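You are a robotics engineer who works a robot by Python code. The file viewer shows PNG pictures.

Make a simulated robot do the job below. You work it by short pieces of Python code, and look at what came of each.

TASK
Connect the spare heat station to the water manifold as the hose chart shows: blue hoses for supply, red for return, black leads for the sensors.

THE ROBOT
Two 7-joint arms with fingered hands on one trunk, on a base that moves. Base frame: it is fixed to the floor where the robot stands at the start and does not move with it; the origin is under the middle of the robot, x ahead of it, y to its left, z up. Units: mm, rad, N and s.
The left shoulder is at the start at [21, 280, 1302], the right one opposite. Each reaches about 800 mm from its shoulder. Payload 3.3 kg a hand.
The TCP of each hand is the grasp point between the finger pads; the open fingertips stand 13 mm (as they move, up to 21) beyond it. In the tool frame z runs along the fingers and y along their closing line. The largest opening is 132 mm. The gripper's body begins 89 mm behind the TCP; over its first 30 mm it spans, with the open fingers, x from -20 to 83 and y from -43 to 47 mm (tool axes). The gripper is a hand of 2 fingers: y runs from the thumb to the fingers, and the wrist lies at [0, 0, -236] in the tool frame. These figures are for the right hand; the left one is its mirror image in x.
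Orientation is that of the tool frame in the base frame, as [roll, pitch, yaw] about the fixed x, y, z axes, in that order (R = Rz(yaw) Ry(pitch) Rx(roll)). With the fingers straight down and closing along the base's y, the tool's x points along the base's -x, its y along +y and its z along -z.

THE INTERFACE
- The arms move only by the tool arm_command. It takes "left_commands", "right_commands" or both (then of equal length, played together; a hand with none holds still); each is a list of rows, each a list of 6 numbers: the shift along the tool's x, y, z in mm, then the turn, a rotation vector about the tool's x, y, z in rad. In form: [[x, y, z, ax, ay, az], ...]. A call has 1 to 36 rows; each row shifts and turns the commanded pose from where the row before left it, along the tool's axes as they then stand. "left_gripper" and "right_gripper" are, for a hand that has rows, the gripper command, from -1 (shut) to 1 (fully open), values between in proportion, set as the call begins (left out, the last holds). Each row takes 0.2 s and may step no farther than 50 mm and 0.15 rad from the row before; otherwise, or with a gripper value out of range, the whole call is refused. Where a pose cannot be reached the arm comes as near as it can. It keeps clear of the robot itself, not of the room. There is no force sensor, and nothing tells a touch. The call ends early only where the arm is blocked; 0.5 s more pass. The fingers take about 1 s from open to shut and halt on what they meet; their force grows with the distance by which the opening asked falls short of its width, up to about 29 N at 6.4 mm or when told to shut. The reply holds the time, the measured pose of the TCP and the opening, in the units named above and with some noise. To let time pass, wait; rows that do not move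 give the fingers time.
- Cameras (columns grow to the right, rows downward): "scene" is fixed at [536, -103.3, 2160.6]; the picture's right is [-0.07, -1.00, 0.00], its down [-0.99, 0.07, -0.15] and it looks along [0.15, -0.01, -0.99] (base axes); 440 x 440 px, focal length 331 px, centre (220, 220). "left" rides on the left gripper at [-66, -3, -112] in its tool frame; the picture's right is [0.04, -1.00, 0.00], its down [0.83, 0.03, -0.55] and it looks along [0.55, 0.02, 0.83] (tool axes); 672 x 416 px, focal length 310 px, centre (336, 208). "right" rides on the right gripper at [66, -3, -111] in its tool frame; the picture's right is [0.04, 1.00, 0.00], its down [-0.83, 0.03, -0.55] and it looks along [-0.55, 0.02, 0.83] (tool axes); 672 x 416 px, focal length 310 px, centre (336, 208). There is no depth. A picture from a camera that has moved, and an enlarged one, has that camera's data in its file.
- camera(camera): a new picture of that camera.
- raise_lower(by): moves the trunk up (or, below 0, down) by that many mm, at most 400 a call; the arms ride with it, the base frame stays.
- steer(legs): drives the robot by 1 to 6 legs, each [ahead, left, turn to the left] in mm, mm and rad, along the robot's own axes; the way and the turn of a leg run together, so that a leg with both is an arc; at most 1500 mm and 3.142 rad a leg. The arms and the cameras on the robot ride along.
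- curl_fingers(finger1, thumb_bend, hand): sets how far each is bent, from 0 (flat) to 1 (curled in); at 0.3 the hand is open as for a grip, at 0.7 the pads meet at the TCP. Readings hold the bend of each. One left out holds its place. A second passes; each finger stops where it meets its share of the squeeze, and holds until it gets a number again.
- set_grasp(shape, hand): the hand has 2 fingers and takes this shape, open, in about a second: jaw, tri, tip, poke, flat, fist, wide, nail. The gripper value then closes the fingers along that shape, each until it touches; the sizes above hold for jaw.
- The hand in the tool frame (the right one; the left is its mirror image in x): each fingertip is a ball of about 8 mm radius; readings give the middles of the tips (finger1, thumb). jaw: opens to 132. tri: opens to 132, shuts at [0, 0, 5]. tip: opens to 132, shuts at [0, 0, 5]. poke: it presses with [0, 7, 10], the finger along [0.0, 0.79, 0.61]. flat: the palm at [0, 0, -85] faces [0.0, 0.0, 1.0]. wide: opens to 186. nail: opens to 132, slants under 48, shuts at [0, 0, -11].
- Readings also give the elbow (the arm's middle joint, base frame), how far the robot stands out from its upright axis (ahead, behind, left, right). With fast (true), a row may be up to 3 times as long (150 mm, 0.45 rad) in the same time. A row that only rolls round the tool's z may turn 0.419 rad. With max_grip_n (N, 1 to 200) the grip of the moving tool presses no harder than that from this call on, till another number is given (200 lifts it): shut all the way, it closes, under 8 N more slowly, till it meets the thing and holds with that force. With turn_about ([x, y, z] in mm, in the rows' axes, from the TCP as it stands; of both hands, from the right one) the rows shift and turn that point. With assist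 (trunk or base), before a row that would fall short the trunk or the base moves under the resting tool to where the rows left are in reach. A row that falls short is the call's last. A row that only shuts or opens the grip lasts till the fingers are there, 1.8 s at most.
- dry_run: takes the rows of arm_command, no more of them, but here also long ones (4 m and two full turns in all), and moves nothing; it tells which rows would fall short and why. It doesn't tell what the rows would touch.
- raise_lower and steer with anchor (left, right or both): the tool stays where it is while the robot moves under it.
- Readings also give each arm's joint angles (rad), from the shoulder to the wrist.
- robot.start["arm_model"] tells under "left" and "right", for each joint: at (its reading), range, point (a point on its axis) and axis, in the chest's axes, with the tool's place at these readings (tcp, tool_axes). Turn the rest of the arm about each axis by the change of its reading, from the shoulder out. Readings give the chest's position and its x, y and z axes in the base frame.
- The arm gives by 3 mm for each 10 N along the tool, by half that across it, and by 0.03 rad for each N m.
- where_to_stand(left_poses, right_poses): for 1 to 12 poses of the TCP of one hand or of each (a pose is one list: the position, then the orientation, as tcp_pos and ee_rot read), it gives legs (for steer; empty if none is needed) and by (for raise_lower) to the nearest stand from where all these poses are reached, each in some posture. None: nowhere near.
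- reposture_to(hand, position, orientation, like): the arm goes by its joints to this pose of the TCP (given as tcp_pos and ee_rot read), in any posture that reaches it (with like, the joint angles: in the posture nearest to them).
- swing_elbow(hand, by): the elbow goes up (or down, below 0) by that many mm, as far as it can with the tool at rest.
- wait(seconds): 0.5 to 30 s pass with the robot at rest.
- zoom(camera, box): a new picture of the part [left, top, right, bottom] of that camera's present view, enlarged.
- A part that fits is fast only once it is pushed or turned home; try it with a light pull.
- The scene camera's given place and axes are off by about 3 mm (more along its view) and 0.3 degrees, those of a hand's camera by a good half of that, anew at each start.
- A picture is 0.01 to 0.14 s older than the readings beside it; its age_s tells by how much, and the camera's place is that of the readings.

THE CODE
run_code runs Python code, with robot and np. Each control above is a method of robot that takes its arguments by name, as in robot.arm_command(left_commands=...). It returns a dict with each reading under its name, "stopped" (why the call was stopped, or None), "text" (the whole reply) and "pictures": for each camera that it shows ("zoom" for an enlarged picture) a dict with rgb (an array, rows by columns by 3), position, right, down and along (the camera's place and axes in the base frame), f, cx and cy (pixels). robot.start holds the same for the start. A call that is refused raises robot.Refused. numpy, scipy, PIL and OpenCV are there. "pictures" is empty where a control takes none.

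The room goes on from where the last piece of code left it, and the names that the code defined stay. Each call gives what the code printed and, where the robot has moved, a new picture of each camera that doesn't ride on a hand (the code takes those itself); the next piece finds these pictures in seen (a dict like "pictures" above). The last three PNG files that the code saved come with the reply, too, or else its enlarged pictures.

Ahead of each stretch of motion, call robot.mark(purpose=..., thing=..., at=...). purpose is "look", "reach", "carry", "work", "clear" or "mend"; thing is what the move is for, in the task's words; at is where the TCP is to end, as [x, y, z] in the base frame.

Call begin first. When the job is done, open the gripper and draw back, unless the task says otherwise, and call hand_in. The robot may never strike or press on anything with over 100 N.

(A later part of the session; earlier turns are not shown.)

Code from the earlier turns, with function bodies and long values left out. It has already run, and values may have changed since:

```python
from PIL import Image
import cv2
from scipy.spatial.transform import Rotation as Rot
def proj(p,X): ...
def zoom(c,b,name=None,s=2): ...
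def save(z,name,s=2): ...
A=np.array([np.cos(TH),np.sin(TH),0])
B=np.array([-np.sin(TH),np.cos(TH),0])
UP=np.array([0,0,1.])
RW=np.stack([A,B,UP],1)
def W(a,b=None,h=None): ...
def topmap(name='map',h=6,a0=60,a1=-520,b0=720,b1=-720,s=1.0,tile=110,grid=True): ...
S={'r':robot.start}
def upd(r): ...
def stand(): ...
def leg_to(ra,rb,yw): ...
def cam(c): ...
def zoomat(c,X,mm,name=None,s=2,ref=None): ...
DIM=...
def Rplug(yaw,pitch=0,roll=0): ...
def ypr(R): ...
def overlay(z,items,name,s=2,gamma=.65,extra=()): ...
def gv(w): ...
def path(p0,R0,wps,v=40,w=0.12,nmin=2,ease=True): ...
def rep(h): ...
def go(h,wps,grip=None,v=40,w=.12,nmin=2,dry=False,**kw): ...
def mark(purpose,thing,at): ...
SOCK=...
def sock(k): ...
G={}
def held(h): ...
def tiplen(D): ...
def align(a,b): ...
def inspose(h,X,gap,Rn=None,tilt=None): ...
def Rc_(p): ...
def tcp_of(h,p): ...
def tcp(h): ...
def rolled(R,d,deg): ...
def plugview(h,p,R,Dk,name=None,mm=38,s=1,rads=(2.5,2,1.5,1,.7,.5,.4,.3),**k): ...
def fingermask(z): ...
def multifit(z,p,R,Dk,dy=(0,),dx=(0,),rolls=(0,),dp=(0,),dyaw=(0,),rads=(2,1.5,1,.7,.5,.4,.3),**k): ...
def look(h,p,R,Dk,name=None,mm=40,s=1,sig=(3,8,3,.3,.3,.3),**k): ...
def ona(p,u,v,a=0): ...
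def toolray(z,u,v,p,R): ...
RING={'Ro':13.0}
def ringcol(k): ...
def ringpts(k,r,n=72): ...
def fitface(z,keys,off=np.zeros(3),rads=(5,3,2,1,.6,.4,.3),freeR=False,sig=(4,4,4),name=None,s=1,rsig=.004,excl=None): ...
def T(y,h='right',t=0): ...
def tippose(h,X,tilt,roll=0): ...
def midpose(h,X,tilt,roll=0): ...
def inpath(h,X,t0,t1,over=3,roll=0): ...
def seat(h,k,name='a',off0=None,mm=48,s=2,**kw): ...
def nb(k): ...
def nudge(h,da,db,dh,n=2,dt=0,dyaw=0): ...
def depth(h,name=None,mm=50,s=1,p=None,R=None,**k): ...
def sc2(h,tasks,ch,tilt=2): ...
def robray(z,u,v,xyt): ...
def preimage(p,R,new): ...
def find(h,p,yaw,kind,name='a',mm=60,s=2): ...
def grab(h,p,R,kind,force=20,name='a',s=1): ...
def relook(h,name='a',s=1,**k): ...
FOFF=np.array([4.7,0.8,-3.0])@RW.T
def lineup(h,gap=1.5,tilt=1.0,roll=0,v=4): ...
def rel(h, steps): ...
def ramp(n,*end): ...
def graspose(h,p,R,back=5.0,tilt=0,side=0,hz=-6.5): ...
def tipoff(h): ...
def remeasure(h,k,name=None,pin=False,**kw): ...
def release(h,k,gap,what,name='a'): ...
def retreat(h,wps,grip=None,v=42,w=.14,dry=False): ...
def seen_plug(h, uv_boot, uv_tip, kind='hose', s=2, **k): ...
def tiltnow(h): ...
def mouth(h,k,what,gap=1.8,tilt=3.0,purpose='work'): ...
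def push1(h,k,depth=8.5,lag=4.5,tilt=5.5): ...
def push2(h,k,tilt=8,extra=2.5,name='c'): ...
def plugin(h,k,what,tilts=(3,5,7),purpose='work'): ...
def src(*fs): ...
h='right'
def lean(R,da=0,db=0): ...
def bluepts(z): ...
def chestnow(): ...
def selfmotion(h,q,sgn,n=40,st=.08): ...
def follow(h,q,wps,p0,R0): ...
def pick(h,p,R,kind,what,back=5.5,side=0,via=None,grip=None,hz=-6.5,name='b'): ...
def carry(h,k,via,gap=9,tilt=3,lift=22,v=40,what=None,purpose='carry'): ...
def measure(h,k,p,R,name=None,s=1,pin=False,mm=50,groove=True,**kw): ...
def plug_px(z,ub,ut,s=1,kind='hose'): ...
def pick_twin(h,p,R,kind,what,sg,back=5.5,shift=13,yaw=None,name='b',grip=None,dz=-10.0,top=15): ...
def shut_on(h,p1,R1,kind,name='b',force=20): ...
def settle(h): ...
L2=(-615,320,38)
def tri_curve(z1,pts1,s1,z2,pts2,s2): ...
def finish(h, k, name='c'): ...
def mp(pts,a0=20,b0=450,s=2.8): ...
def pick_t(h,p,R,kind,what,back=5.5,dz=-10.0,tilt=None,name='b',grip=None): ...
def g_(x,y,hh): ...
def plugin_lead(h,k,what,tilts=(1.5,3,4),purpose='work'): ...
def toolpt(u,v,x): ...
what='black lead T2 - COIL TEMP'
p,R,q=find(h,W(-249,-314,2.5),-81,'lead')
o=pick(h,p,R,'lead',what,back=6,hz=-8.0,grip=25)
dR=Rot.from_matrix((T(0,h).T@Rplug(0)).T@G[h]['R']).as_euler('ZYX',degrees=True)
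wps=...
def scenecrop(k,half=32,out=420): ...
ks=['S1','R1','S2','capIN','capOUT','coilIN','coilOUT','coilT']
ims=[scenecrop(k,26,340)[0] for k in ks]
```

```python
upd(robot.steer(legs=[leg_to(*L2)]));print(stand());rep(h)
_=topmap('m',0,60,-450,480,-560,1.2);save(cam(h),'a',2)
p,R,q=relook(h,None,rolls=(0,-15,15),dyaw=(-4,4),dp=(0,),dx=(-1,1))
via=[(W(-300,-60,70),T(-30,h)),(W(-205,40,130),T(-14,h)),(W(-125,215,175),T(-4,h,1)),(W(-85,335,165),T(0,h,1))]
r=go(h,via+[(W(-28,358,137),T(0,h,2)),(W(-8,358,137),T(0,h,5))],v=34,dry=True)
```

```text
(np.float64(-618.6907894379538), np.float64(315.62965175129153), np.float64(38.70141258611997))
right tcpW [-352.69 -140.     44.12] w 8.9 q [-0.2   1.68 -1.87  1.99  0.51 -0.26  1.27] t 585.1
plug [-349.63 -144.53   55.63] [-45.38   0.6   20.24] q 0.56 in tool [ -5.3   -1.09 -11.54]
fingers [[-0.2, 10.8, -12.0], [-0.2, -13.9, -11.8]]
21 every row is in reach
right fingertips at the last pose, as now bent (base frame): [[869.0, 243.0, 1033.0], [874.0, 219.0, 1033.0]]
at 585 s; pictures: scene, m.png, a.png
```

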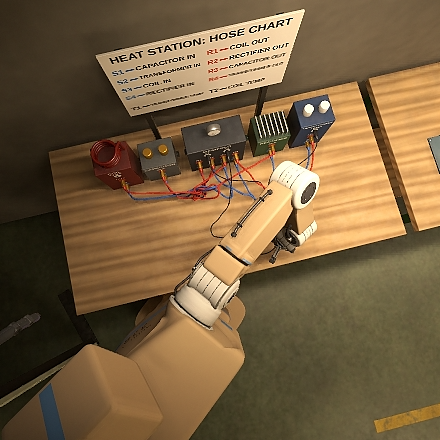

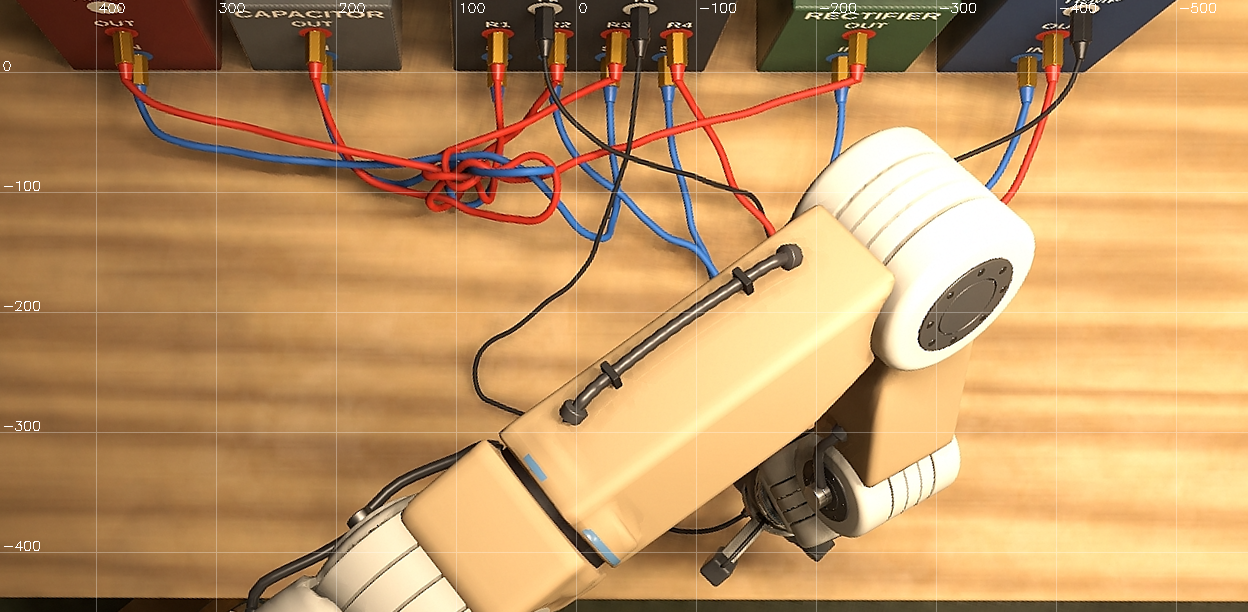

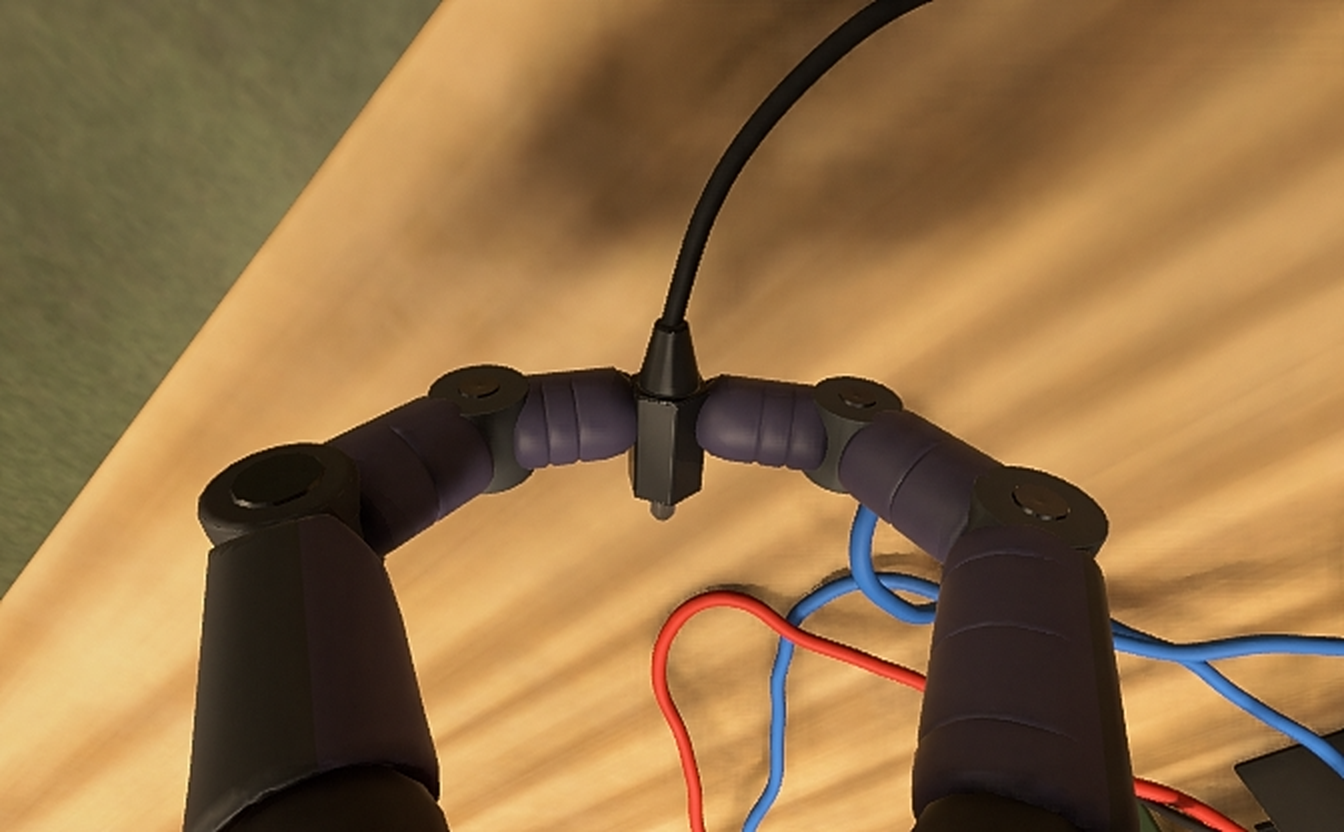

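```python
o=carry(h,'coilT',via,tilt=2.5,lift=0,what=what,v=34,gap=10)
save(cam(h),'b',2);_=topmap('m',0,60,-450,480,-560,1.2)
```

```text
22 every row is in reach
right fingertips at the last pose, as now bent (base frame): [[846.0, 241.0, 1031.0], [850.0, 217.0, 1031.0]]
rows 22 err [ 1.78 -0.32 -0.86] [-0.09 -0.05  0.2 ]
right tcpW [-29.89 360.07 134.44] w 9.0 q [ 1.61  0.46 -2.05  1.1  -1.15  0.18  1.35] t 591.4
plug [-25.44 359.36 146.05] [ 1.43  2.91 28.36] q 0.6 in tool [ -4.96  -0.75 -11.4 ]
fingers [[-0.2, 10.8, -12.0], [-0.9, -13.3, -12.7]]
face coilT off [ 6.36  1.08 -4.57] rot [ 0.   -0.01 -0.04] Ro 12.6 n 71 inl 0.94
plug [-25.47 359.36 146.08] [ 1.48  2.85 28.49] q 0.58 in tool [ -4.92  -0.74 -11.43]
>> tip-hole [-10.11   0.35   1.44] ypr [ 1.48  2.85 28.49] hexfront [-19.59   0.1    0.97] gap(on axis) 18.71 x in tool -5.12
at 591 s; pictures: scene, a.png, b.png, m.png
```

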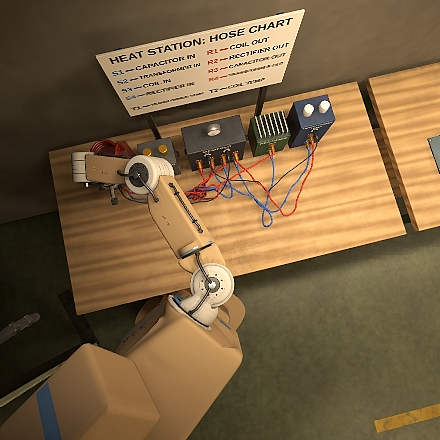

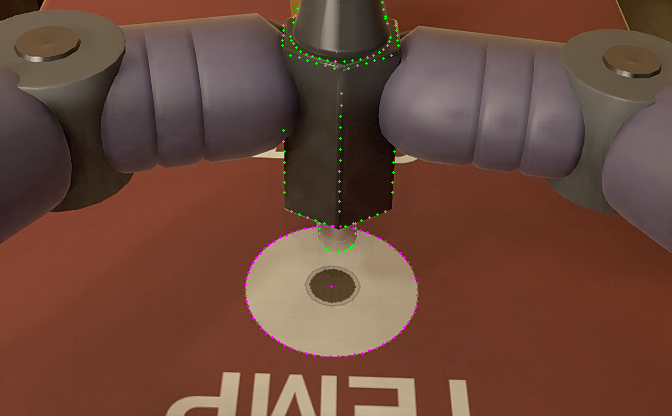

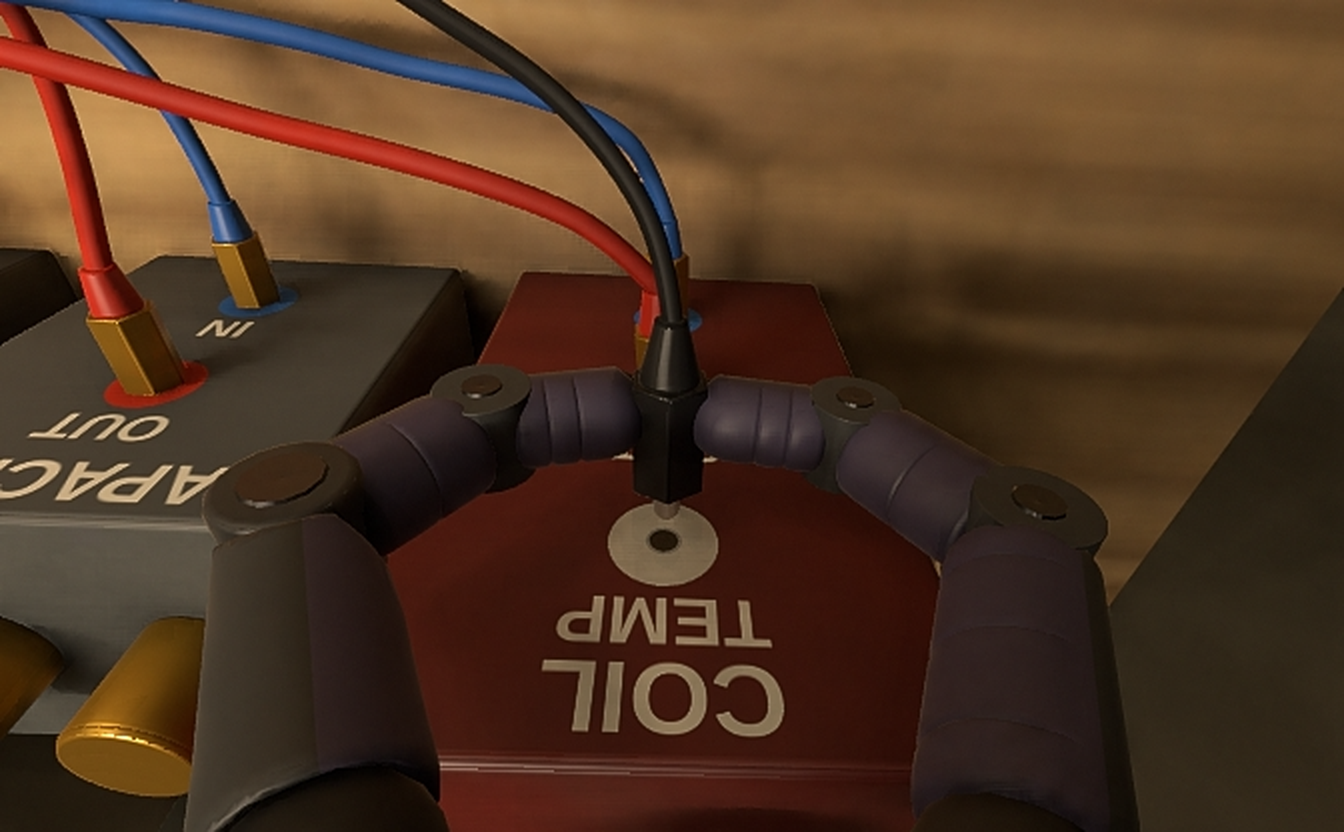

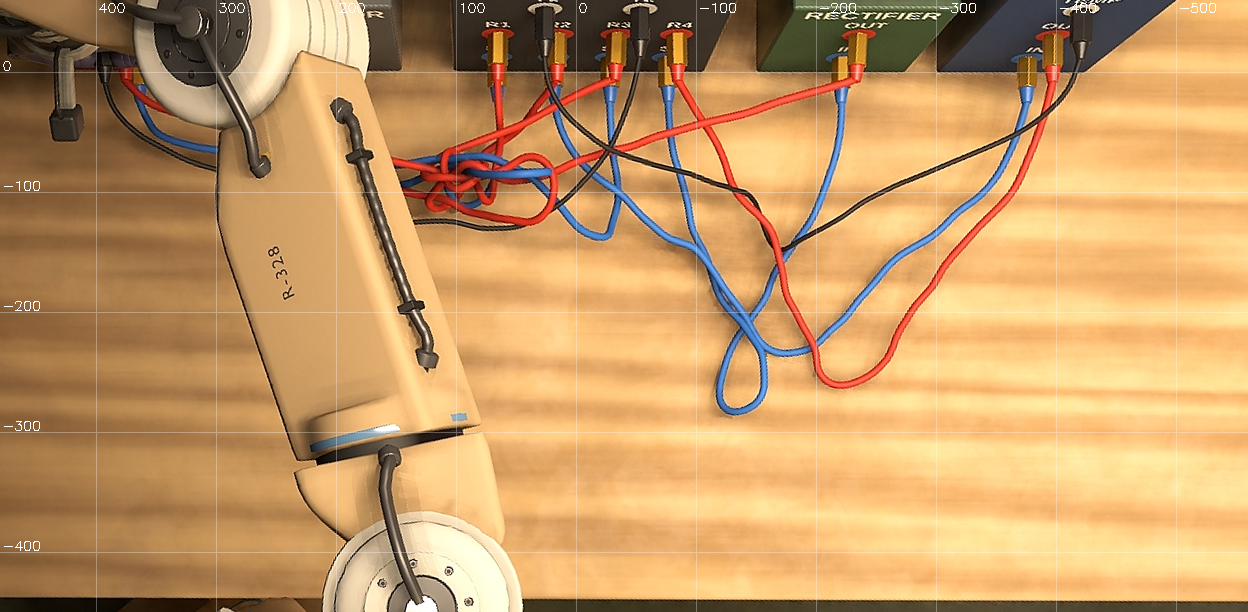

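```python
ok=plugin_lead(h,'coilT',what,tilts=(2,3.5,4.5));print(ok)
```

```text
face coilT off [ 5.09  1.45 -3.93] rot [ 0.   -0.02 -0.03] Ro 12.6 n 60 inl 0.97
plug [-18.93 359.8  145.03] [-0.21  2.58 28.41] q 0.59 in tool [ -5.01  -0.74 -11.37]
>> tip-hole [-2.34 -0.23 -0.28] ypr [-0.21  2.58 28.41] hexfront [-11.83  -0.2   -0.71] gap(on axis) 12.46 x in tool -5.16
tilt 1.9
face coilT off [ 5.13  1.54 -4.68] rot [ 0.04 -0.04 -0.08] Ro 12.6 n 85 inl 0.98
plug [-11.85 360.53 145.46] [-0.95 -1.02 27.71] q 0.54 in tool [ -3.93  -0.7  -11.56]
>> tip-hole [ 4.97  0.14 -0.76] ypr [-0.95 -1.02 27.71] hexfront [-4.52  0.29 -0.59] gap(on axis) 5.06 x in tool -4.31
lag 4.5 tilt 3.2
face coilT off [ 4.45  1.67 -3.94] rot [ 0.01  0.06 -0.03] Ro 12.6 n 82 inl 0.96
plug [ -6.91 360.36 145.11] [-0.33  2.09 27.29] q 0.6 in tool [ -4.38  -0.74 -10.18]
>> tip-hole [10.27  0.07 -0.28] ypr [-0.33  2.09 27.29] hexfront [ 0.78  0.12 -0.63] gap(on axis) -0.19 x in tool -4.47
lag 6.8 tilt 4.4
right tcpW [-10.47 361.12 134.62] w 7.7 q [ 1.59  0.41 -2.08  0.96 -1.13  0.22  1.3 ] t 594.6
True
at 595 s; pictures: scene, a.png, b.png, c.png
```

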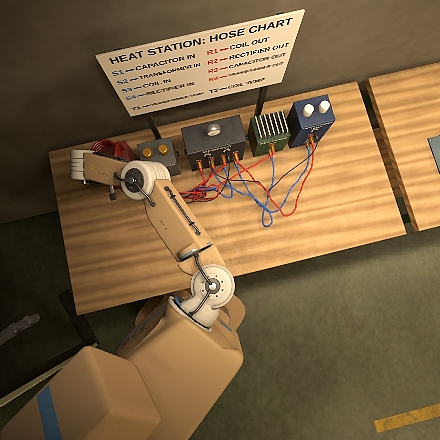

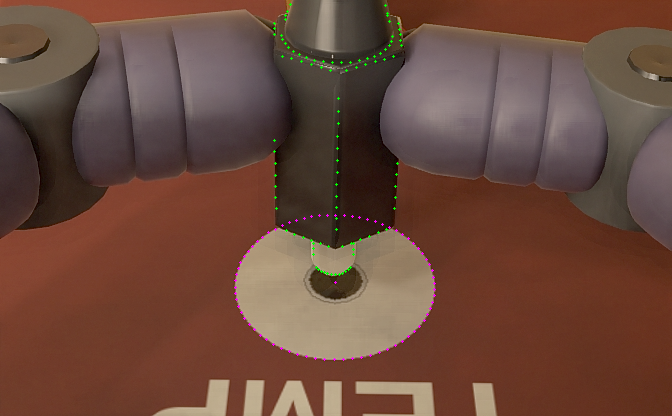

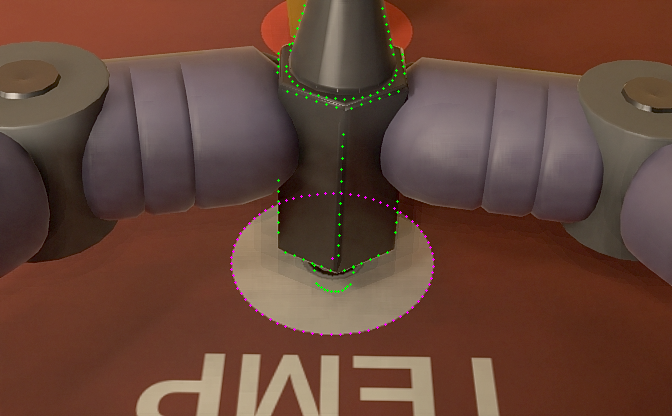

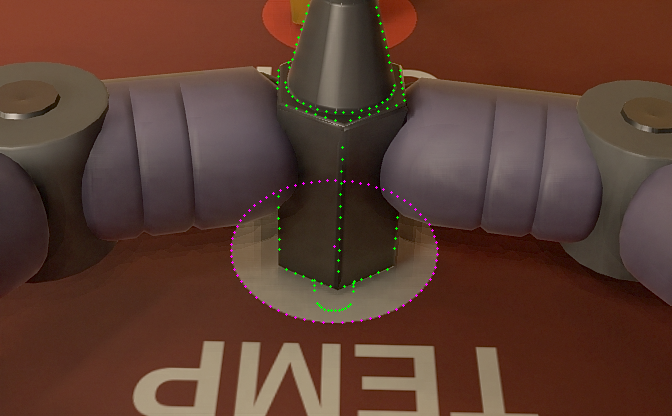

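```python
release(h,'coilT',26,what)
wps=[(W(-60,345,175),T(0,h,2),25),(W(-110,295,172),T(0,h,2),25)]
r=retreat(h,wps,dry=True)
if 'every row' in r['text']:
    mark('clear',what,wps[-1][0]);retreat(h,wps);save(cam(h),'b',2);_=topmap('m',0,60,-450,480,-560,1.2)
```

```text
face coilT off [ 5.53  1.88 -2.92] rot [-0.01 -0.02 -0.07] Ro 12.6 n 81 inl 1.0
plug [ -7.21 360.55 147.05] [-0.26  1.84 28.05] q 0.7 in tool [ -3.61  -1.57 -11.56]
>> tip-hole [8.79 0.07 0.66] ypr [-0.26  1.84 28.05] hexfront [-0.7   0.11  0.36] gap(on axis) 0.36 x in tool -3.61
right tcpW [ -9.83 362.16 135.22] w 26.7 q [ 1.59  0.43 -2.07  1.   -1.14  0.19  1.32] t 596.6
8 every row is in reach
right fingertips at the last pose, as now bent (base frame): [[779.0, 172.0, 1066.0], [786.0, 129.0, 1066.0]]
rows 8 err [-0.68 -0.84 -0.84] [-0.21 -0.   -0.07]
right tcpW [-110.68  294.16  171.16] w 26.7 q [ 1.76  0.77 -2.03  1.82 -1.23  0.01  1.7 ] t 598.8
at 599 s; pictures: scene, a.png, b.png, m.png
```

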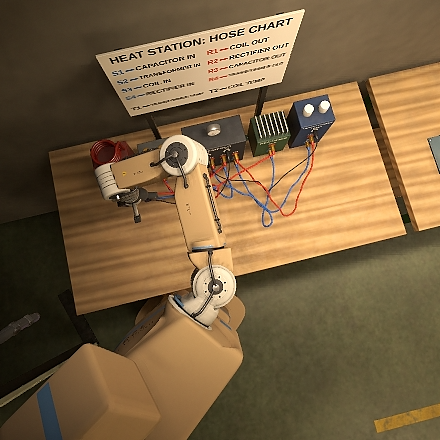

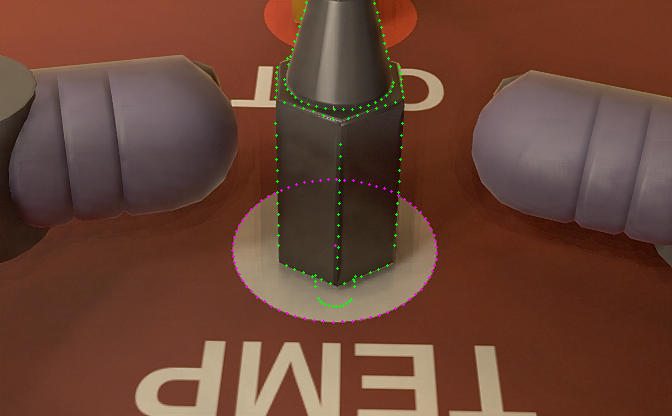

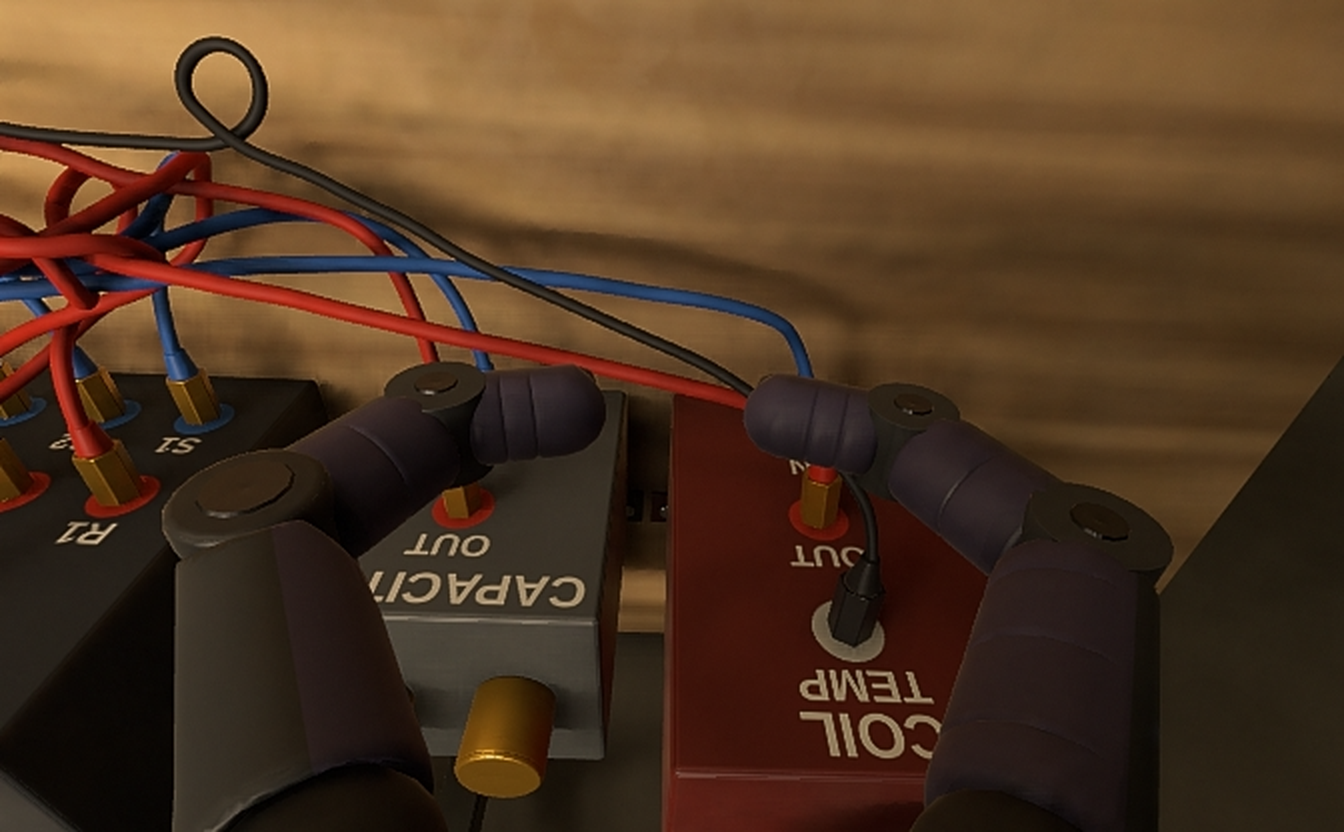

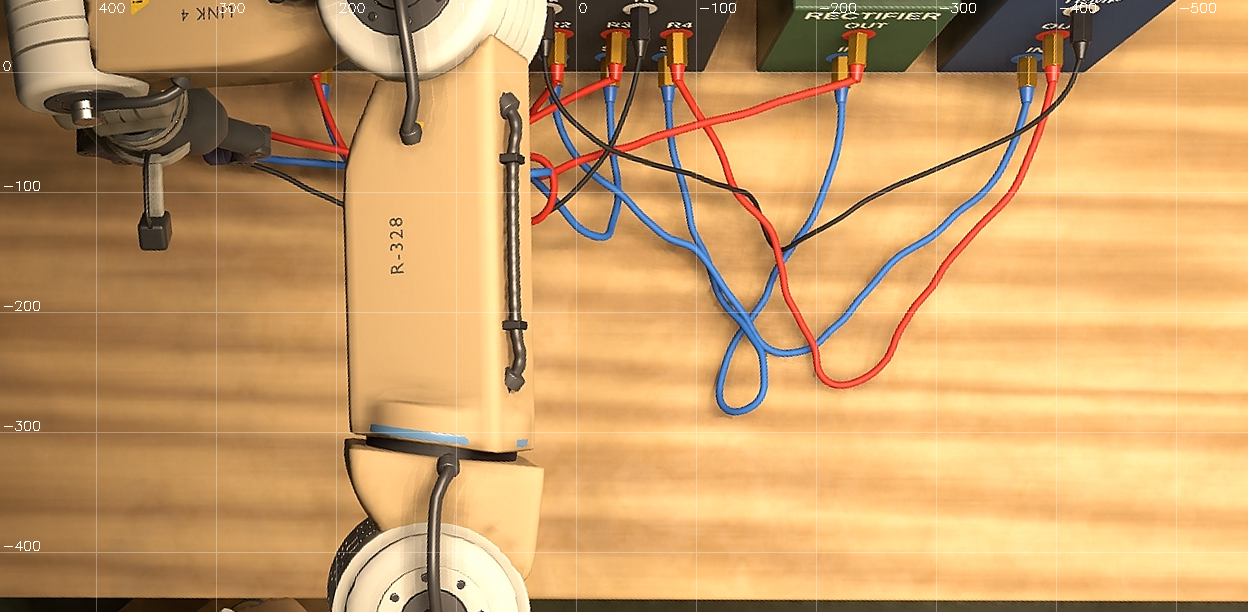

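```python
def checkplug(k,c=h,mm=56,name=None):
    kind='lead' if SOCK[k][1]>140 else 'hose';Dk=DIM[kind]
    z=zoomat(c,sock(k)+FOFF-A*10,mm);z['mask']=fingermask(z)
    o=fitface(z,[k],FOFF,rads=(4,3,2,1,.6,.4,.3));X=sock(k)+o
    p,R,q=multifit(z,X-A*12.4,Rplug(0),Dk,rolls=(0,15,30,45),dyaw=(-3,3),dx=(0,-1),sig=(2,.6,.6,.6,.06,.06),pin=False)
    f=p+R[:,0]*Dk['L']/2;cc=z['position'];d=f-cc
    # nearest point of the line of sight to the socket's axis
    e=np.array([d@B,d@UP]);t=np.array([(X-cc)@B,(X-cc)@UP])@e/(e@e);f2=cc+d*t
    print('==',k,'gap',round(float((X-f2)@A),2),'off axis',((f2-X)@RW)[1:],'ypr',ypr(R),'q',q)
    return overlay(z,[(p,R,Dk)],name,s=1,extra=[X+RING['Ro']*ringpts(k,1)[1]])
ims=[checkplug(k) for k in('coilOUT','coilT','R1','S1','S2','capOUT')]
Image.fromarray(np.vstack([np.hstack(ims[i:i+2]) for i in(0,2,4)])).save('a.png')
z=zoomat(h,sock('coilOUT')+FOFF-A*10,50);im=(255*(z['rgb']/255.)**.6).astype(np.uint8);Image.fromarray(im).resize((1344,832),Image.LANCZOS).save('b.png')
```

```text
face coilOUT off [ 6.34  2.11 -4.2 ] rot [ 0.   -0.02 -0.02] Ro 12.6 n 56 inl 1.0
== coilOUT gap 0.66 off axis [-0.58 -0.21] ypr [ 4.75  0.59 27.37] q 0.59
face coilT off [ 6.05  2.07 -3.91] rot [ 0.    0.   -0.01] Ro 12.6 n 54 inl 1.0
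== coilT gap 0.38 off axis [0.11 0.06] ypr [-0.06  1.94 31.55] q 0.63
face R1 off [ 5.99  0.04 -4.06] rot [-0.    0.11 -0.  ] Ro 12.6 n 56 inl 1.0
== R1 gap 0.35 off axis [ 0.07 -0.09] ypr [-0.48  1.65  4.95] q 0.63
face S1 off [ 6.22 -0.22 -4.44] rot [-0.    0.1   0.01] Ro 12.6 n 45 inl 1.0
== S1 gap 0.67 off axis [ 0.15 -0.14] ypr [0.51 1.65 5.43] q 0.61
face S2 off [ 5.41  0.78 -3.44] rot [ 0.   -0.02 -0.03] Ro 12.6 n 24 inl 1.0
== S2 gap 0.29 off axis [ 0. -0.] ypr [ 0.42 -0.33  3.66] q 0.53
face capOUT off [ 6.32  0.76 -4.23] rot [ 0.   -0.1  -0.11] Ro 12.6 n 56 inl 1.0
== capOUT gap -0.12 off axis [ 0.05 -0.02] ypr [-0.37  0.4   0.1 ] q 0.34
at 599 s; pictures: a.png, b.png
```

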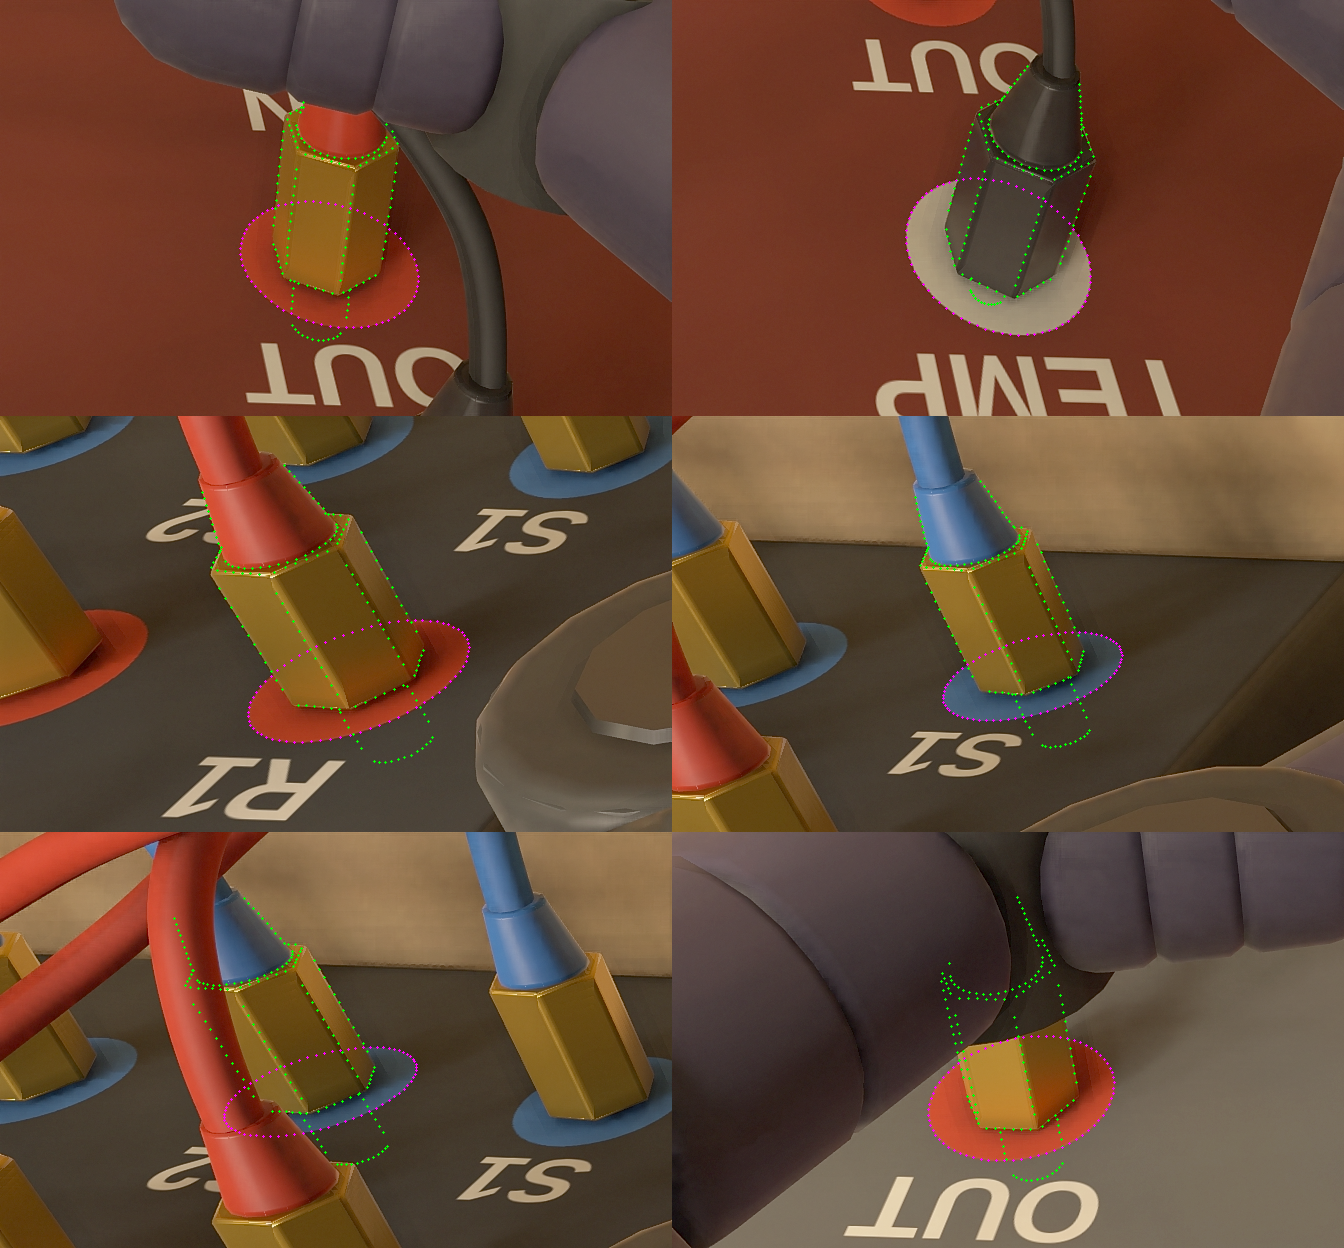

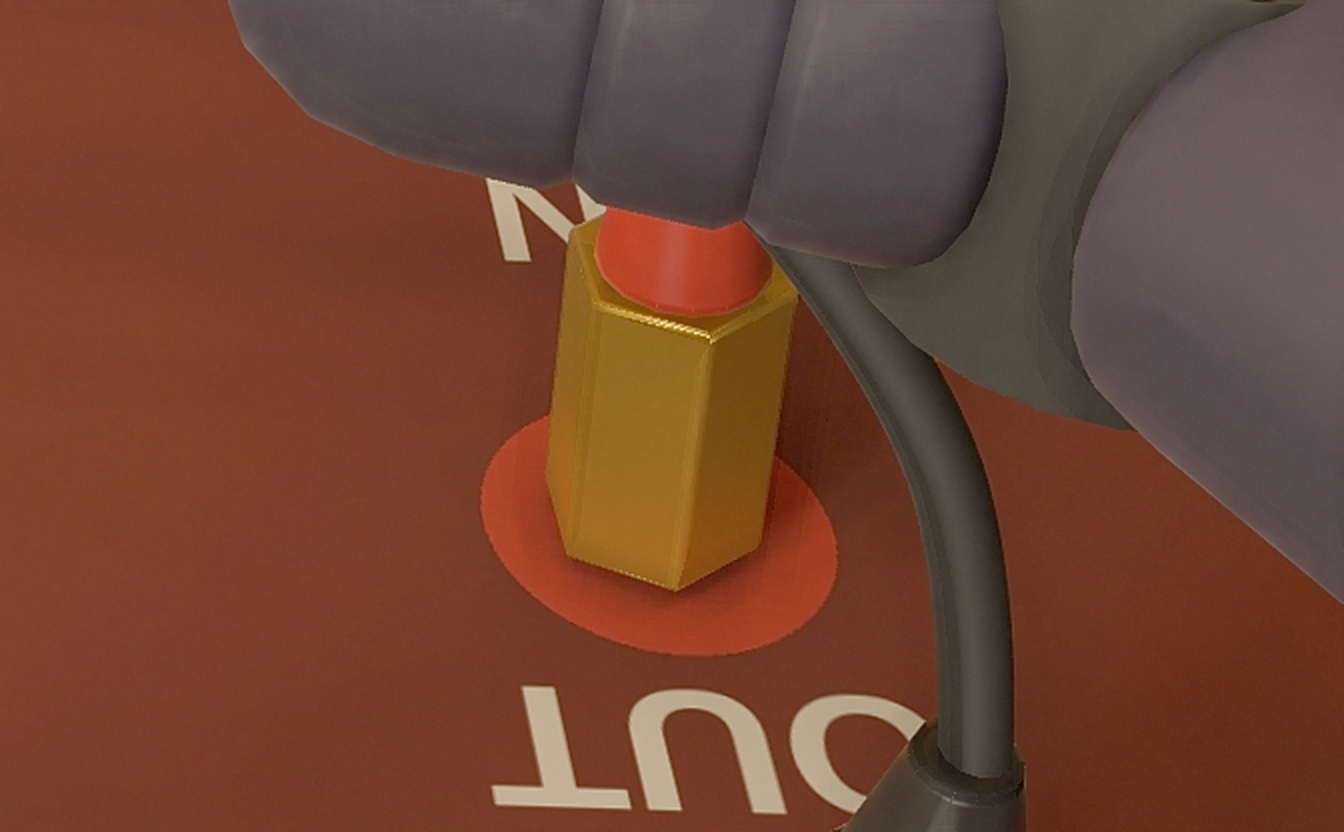

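```python
for e_,R_ in (((-250,340,160),lean(T(0,h),10,8)),((-220,340,170),lean(T(0,h),8,8)),((-190,320,175),T(0,h))):
    wps=[(W(*e_),R_)]
    r=go(h,wps,v=35,dry=True)
    if 'every row' in r['text']: break
if 'every row' in r['text']:
    mark('clear','hoses and leads',wps[-1][0])
    pt,Rt=tcp(h);upd(robot.arm_command(right_commands=path(pt,Rt,wps,35,.12),right_gripper=1.0,max_grip_n=200));rep(h)
    save(cam(h),'b',2);_=topmap('m',0,90,-350,480,-560,1.25,110,False)
```

```text
6 every row is in reach
right fingertips at the last pose, as now bent (base frame): [[635.0, 194.0, 1052.0], [643.0, 152.0, 1058.0]]
right tcpW [-249.    340.34  159.74] w 131.2 q [ 1.68  0.46 -1.98  1.89 -1.23  0.2   2.07] t 600.9
at 601 s; pictures: scene, b.png, m.png
```

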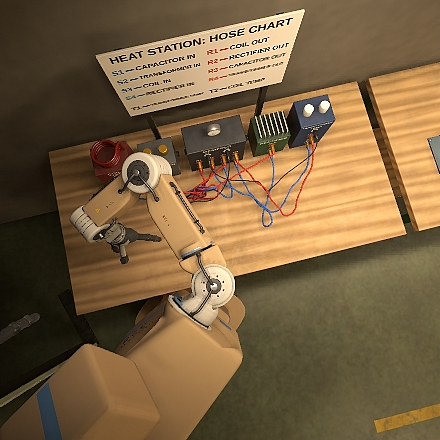

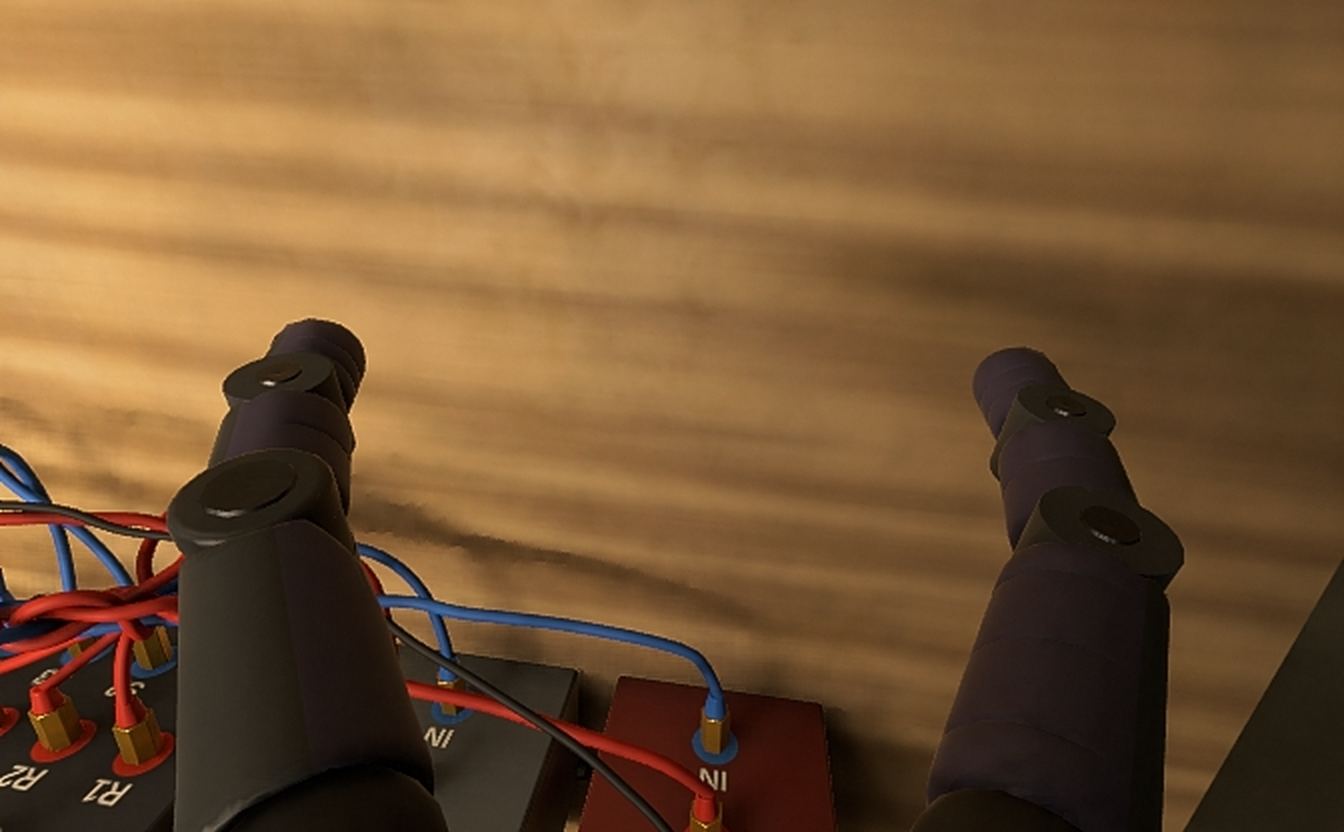

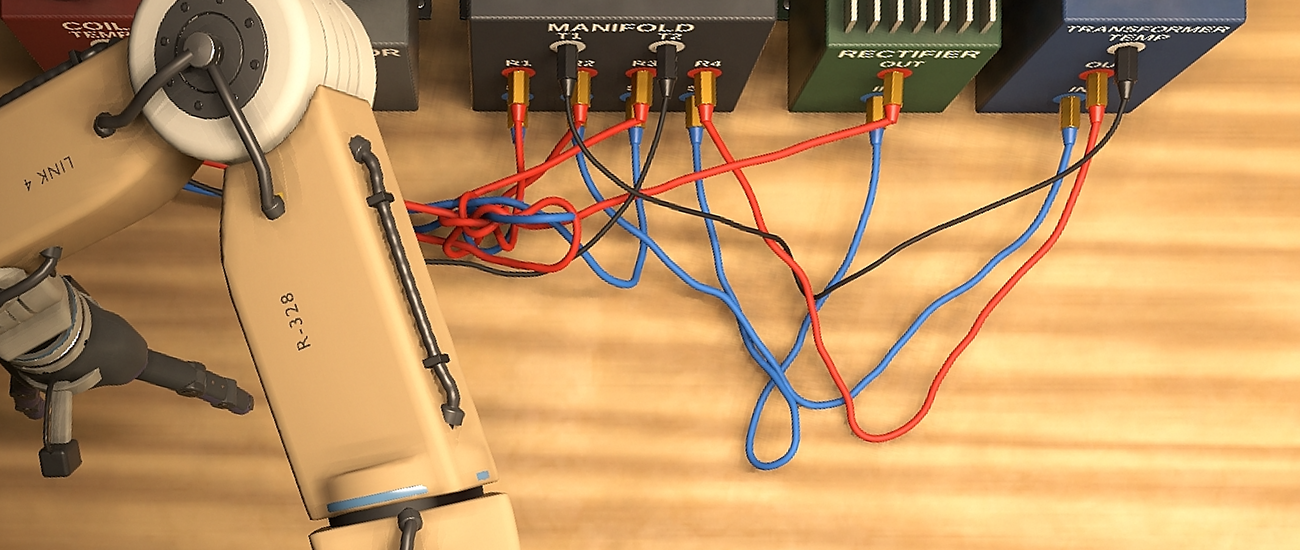

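```python
ims=[checkplug(k) for k in('coilIN','capIN','R2','R1')]
Image.fromarray(np.vstack([np.hstack(ims[i:i+2]) for i in(0,2)])).save('a.png')
_=topmap('m',55,-30,-170,150,-60,6,74,False)
zoom('scene',[90,5,310,125],'b',2);
```

```text
face coilIN off [ 6.03  3.59 -3.05] rot [ 0.   -0.03 -0.03] Ro 12.6 n 53 inl 1.0
== coilIN gap 0.83 off axis [-0.33 -0.01] ypr [ 3.   -0.24  7.43] q 0.69
face capIN off [ 5.07  3.13 -2.73] rot [-0.    0.07  0.03] Ro 12.6 n 40 inl 1.0
== capIN gap 0.22 off axis [-0.04  0.02] ypr [ 0.03  0.02 -0.32] q 0.55
face R2 off [ 4.78  3.11 -3.47] rot [ 0.   -0.1  -0.23] Ro 12.6 n 56 inl 1.0
== R2 gap 0.53 off axis [ 0.03 -0.05] ypr [-0.69  1.14 17.23] q 0.64
face R1 off [ 6.23  1.68 -4.25] rot [-0.    0.09  0.01] Ro 12.6 n 55 inl 1.0
== R1 gap 0.34 off axis [-0.  0.] ypr [-0.47  2.09 59.39] q 0.65
at 601 s; pictures: a.png, m.png, b.png
```

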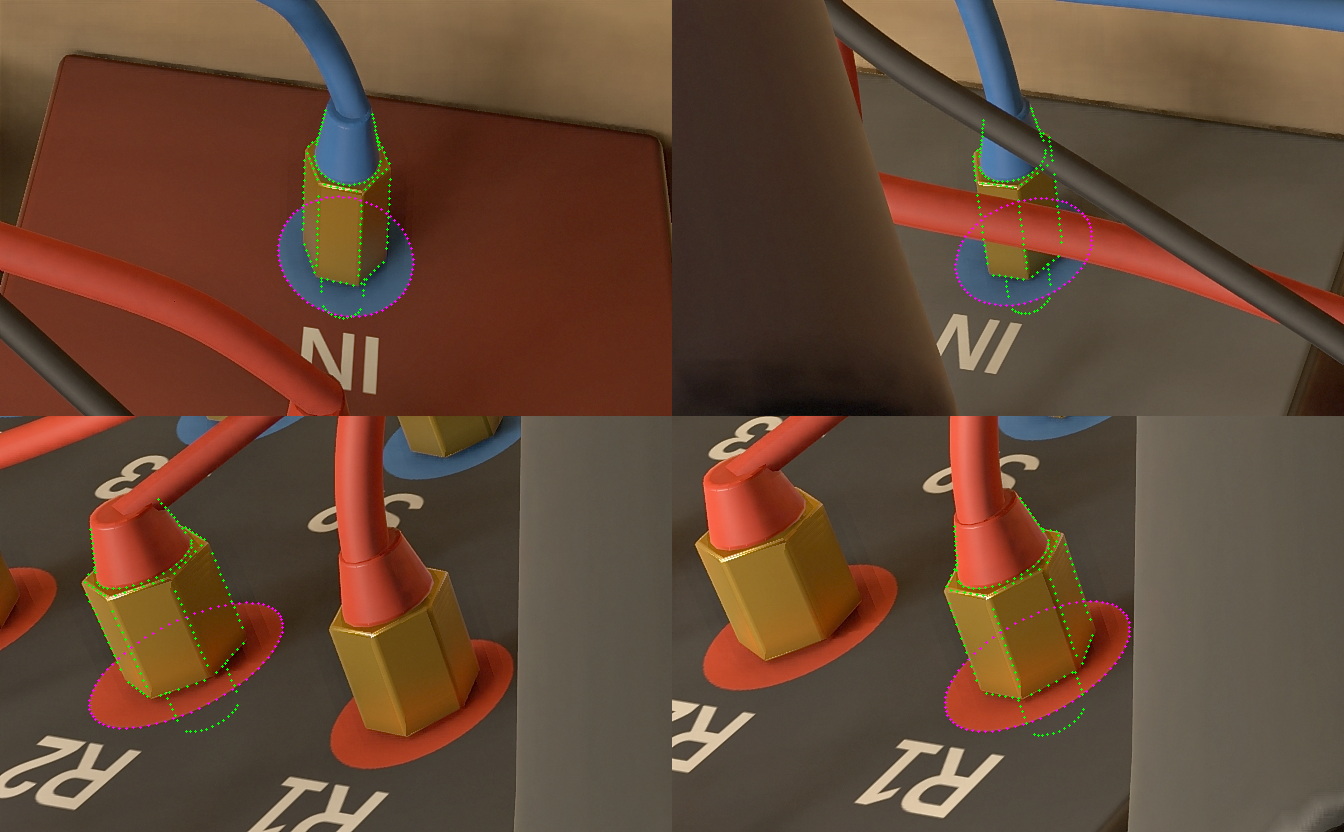

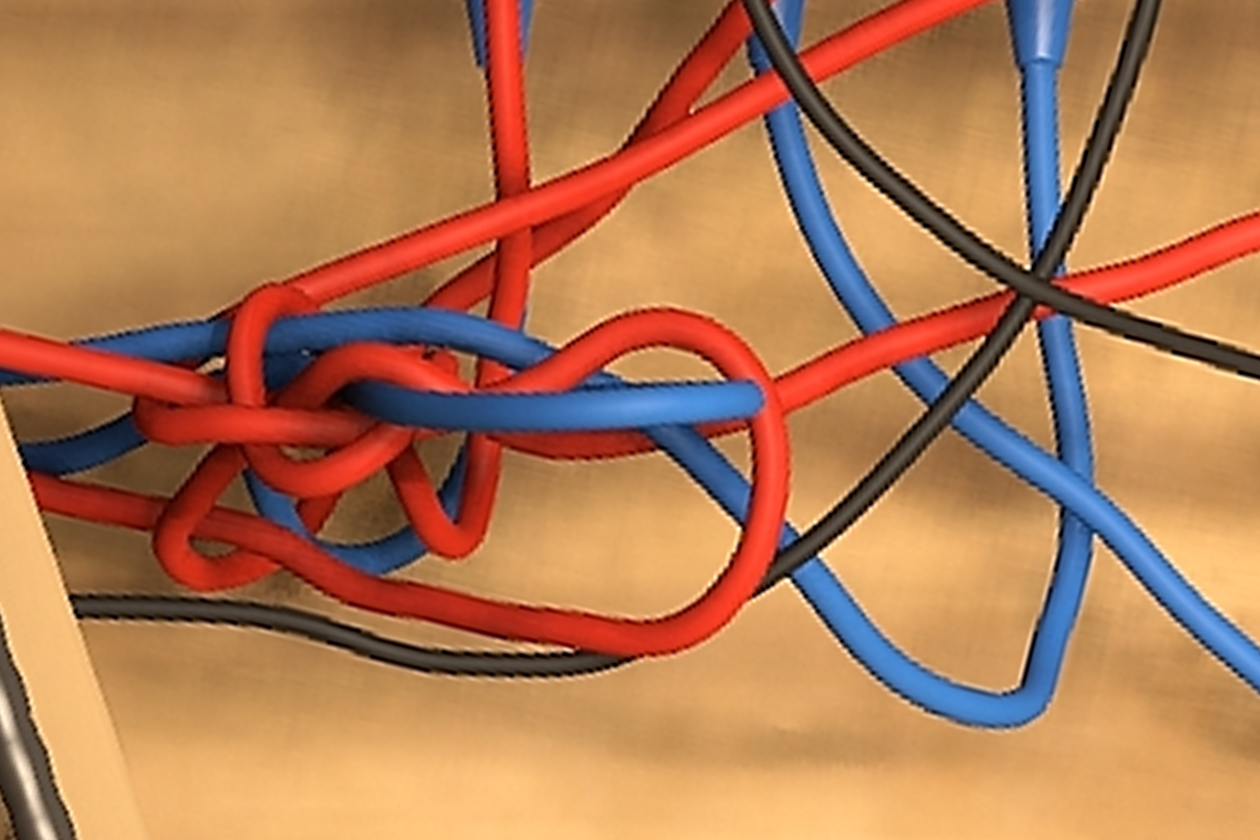

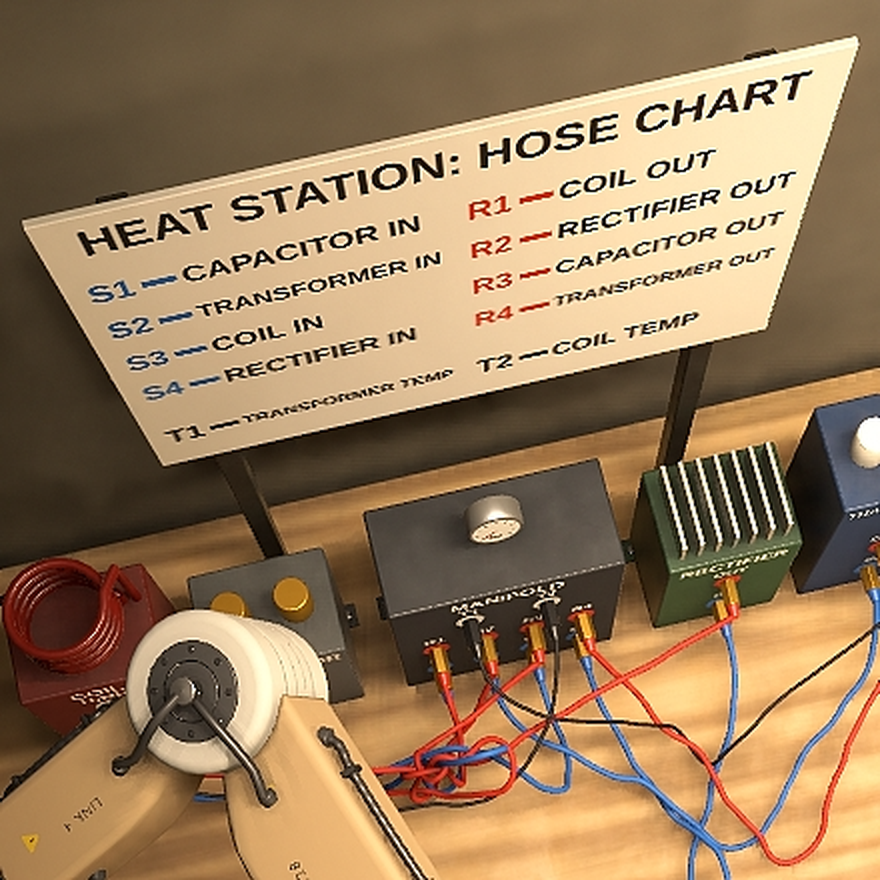

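```python
upd(robot.wait(seconds=10))
ims=[checkplug(k) for k in('coilIN','capIN','R2','R1')]
ks=['recIN','recOUT','trIN','trOUT','trT','S4','R4','S3','R3','T2','T1','R2']
ims=[scenecrop(k,26,340)[0] for k in ks]
Image.fromarray(np.vstack([np.hstack(ims[i:i+4]) for i in(0,4,8)])).save('a.png')
save(cam(h),'b',2);rep(h)
```

```text
face coilIN off [ 6.12  3.54 -3.08] rot [-0.   -0.04 -0.05] Ro 12.6 n 54 inl 1.0
== coilIN gap 0.84 off axis [-0.33 -0.01] ypr [ 2.99 -0.25  7.54] q 0.68
face capIN off [ 5.17  3.06 -2.77] rot [-0.    0.06  0.02] Ro 12.6 n 39 inl 1.0
== capIN gap 0.24 off axis [-0.06  0.03] ypr [-0.05 -0.04 -0.59] q 0.55
face R2 off [ 4.8   3.09 -3.48] rot [ 0.   -0.09 -0.23] Ro 12.6 n 56 inl 0.98
== R2 gap 0.53 off axis [ 0.03 -0.05] ypr [-0.71  1.14 17.31] q 0.65
face R1 off [ 6.34  1.57 -4.31] rot [-0.    0.09  0.02] Ro 12.6 n 55 inl 1.0
== R1 gap 0.34 off axis [ 0.   -0.01] ypr [-0.46  2.08 -0.49] q 0.65
right tcpW [-249.    340.26  159.65] w 131.2 q [ 1.68  0.46 -1.98  1.89 -1.23  0.2   2.07] t 610.9
at 611 s; pictures: scene, a.png, b.png
```

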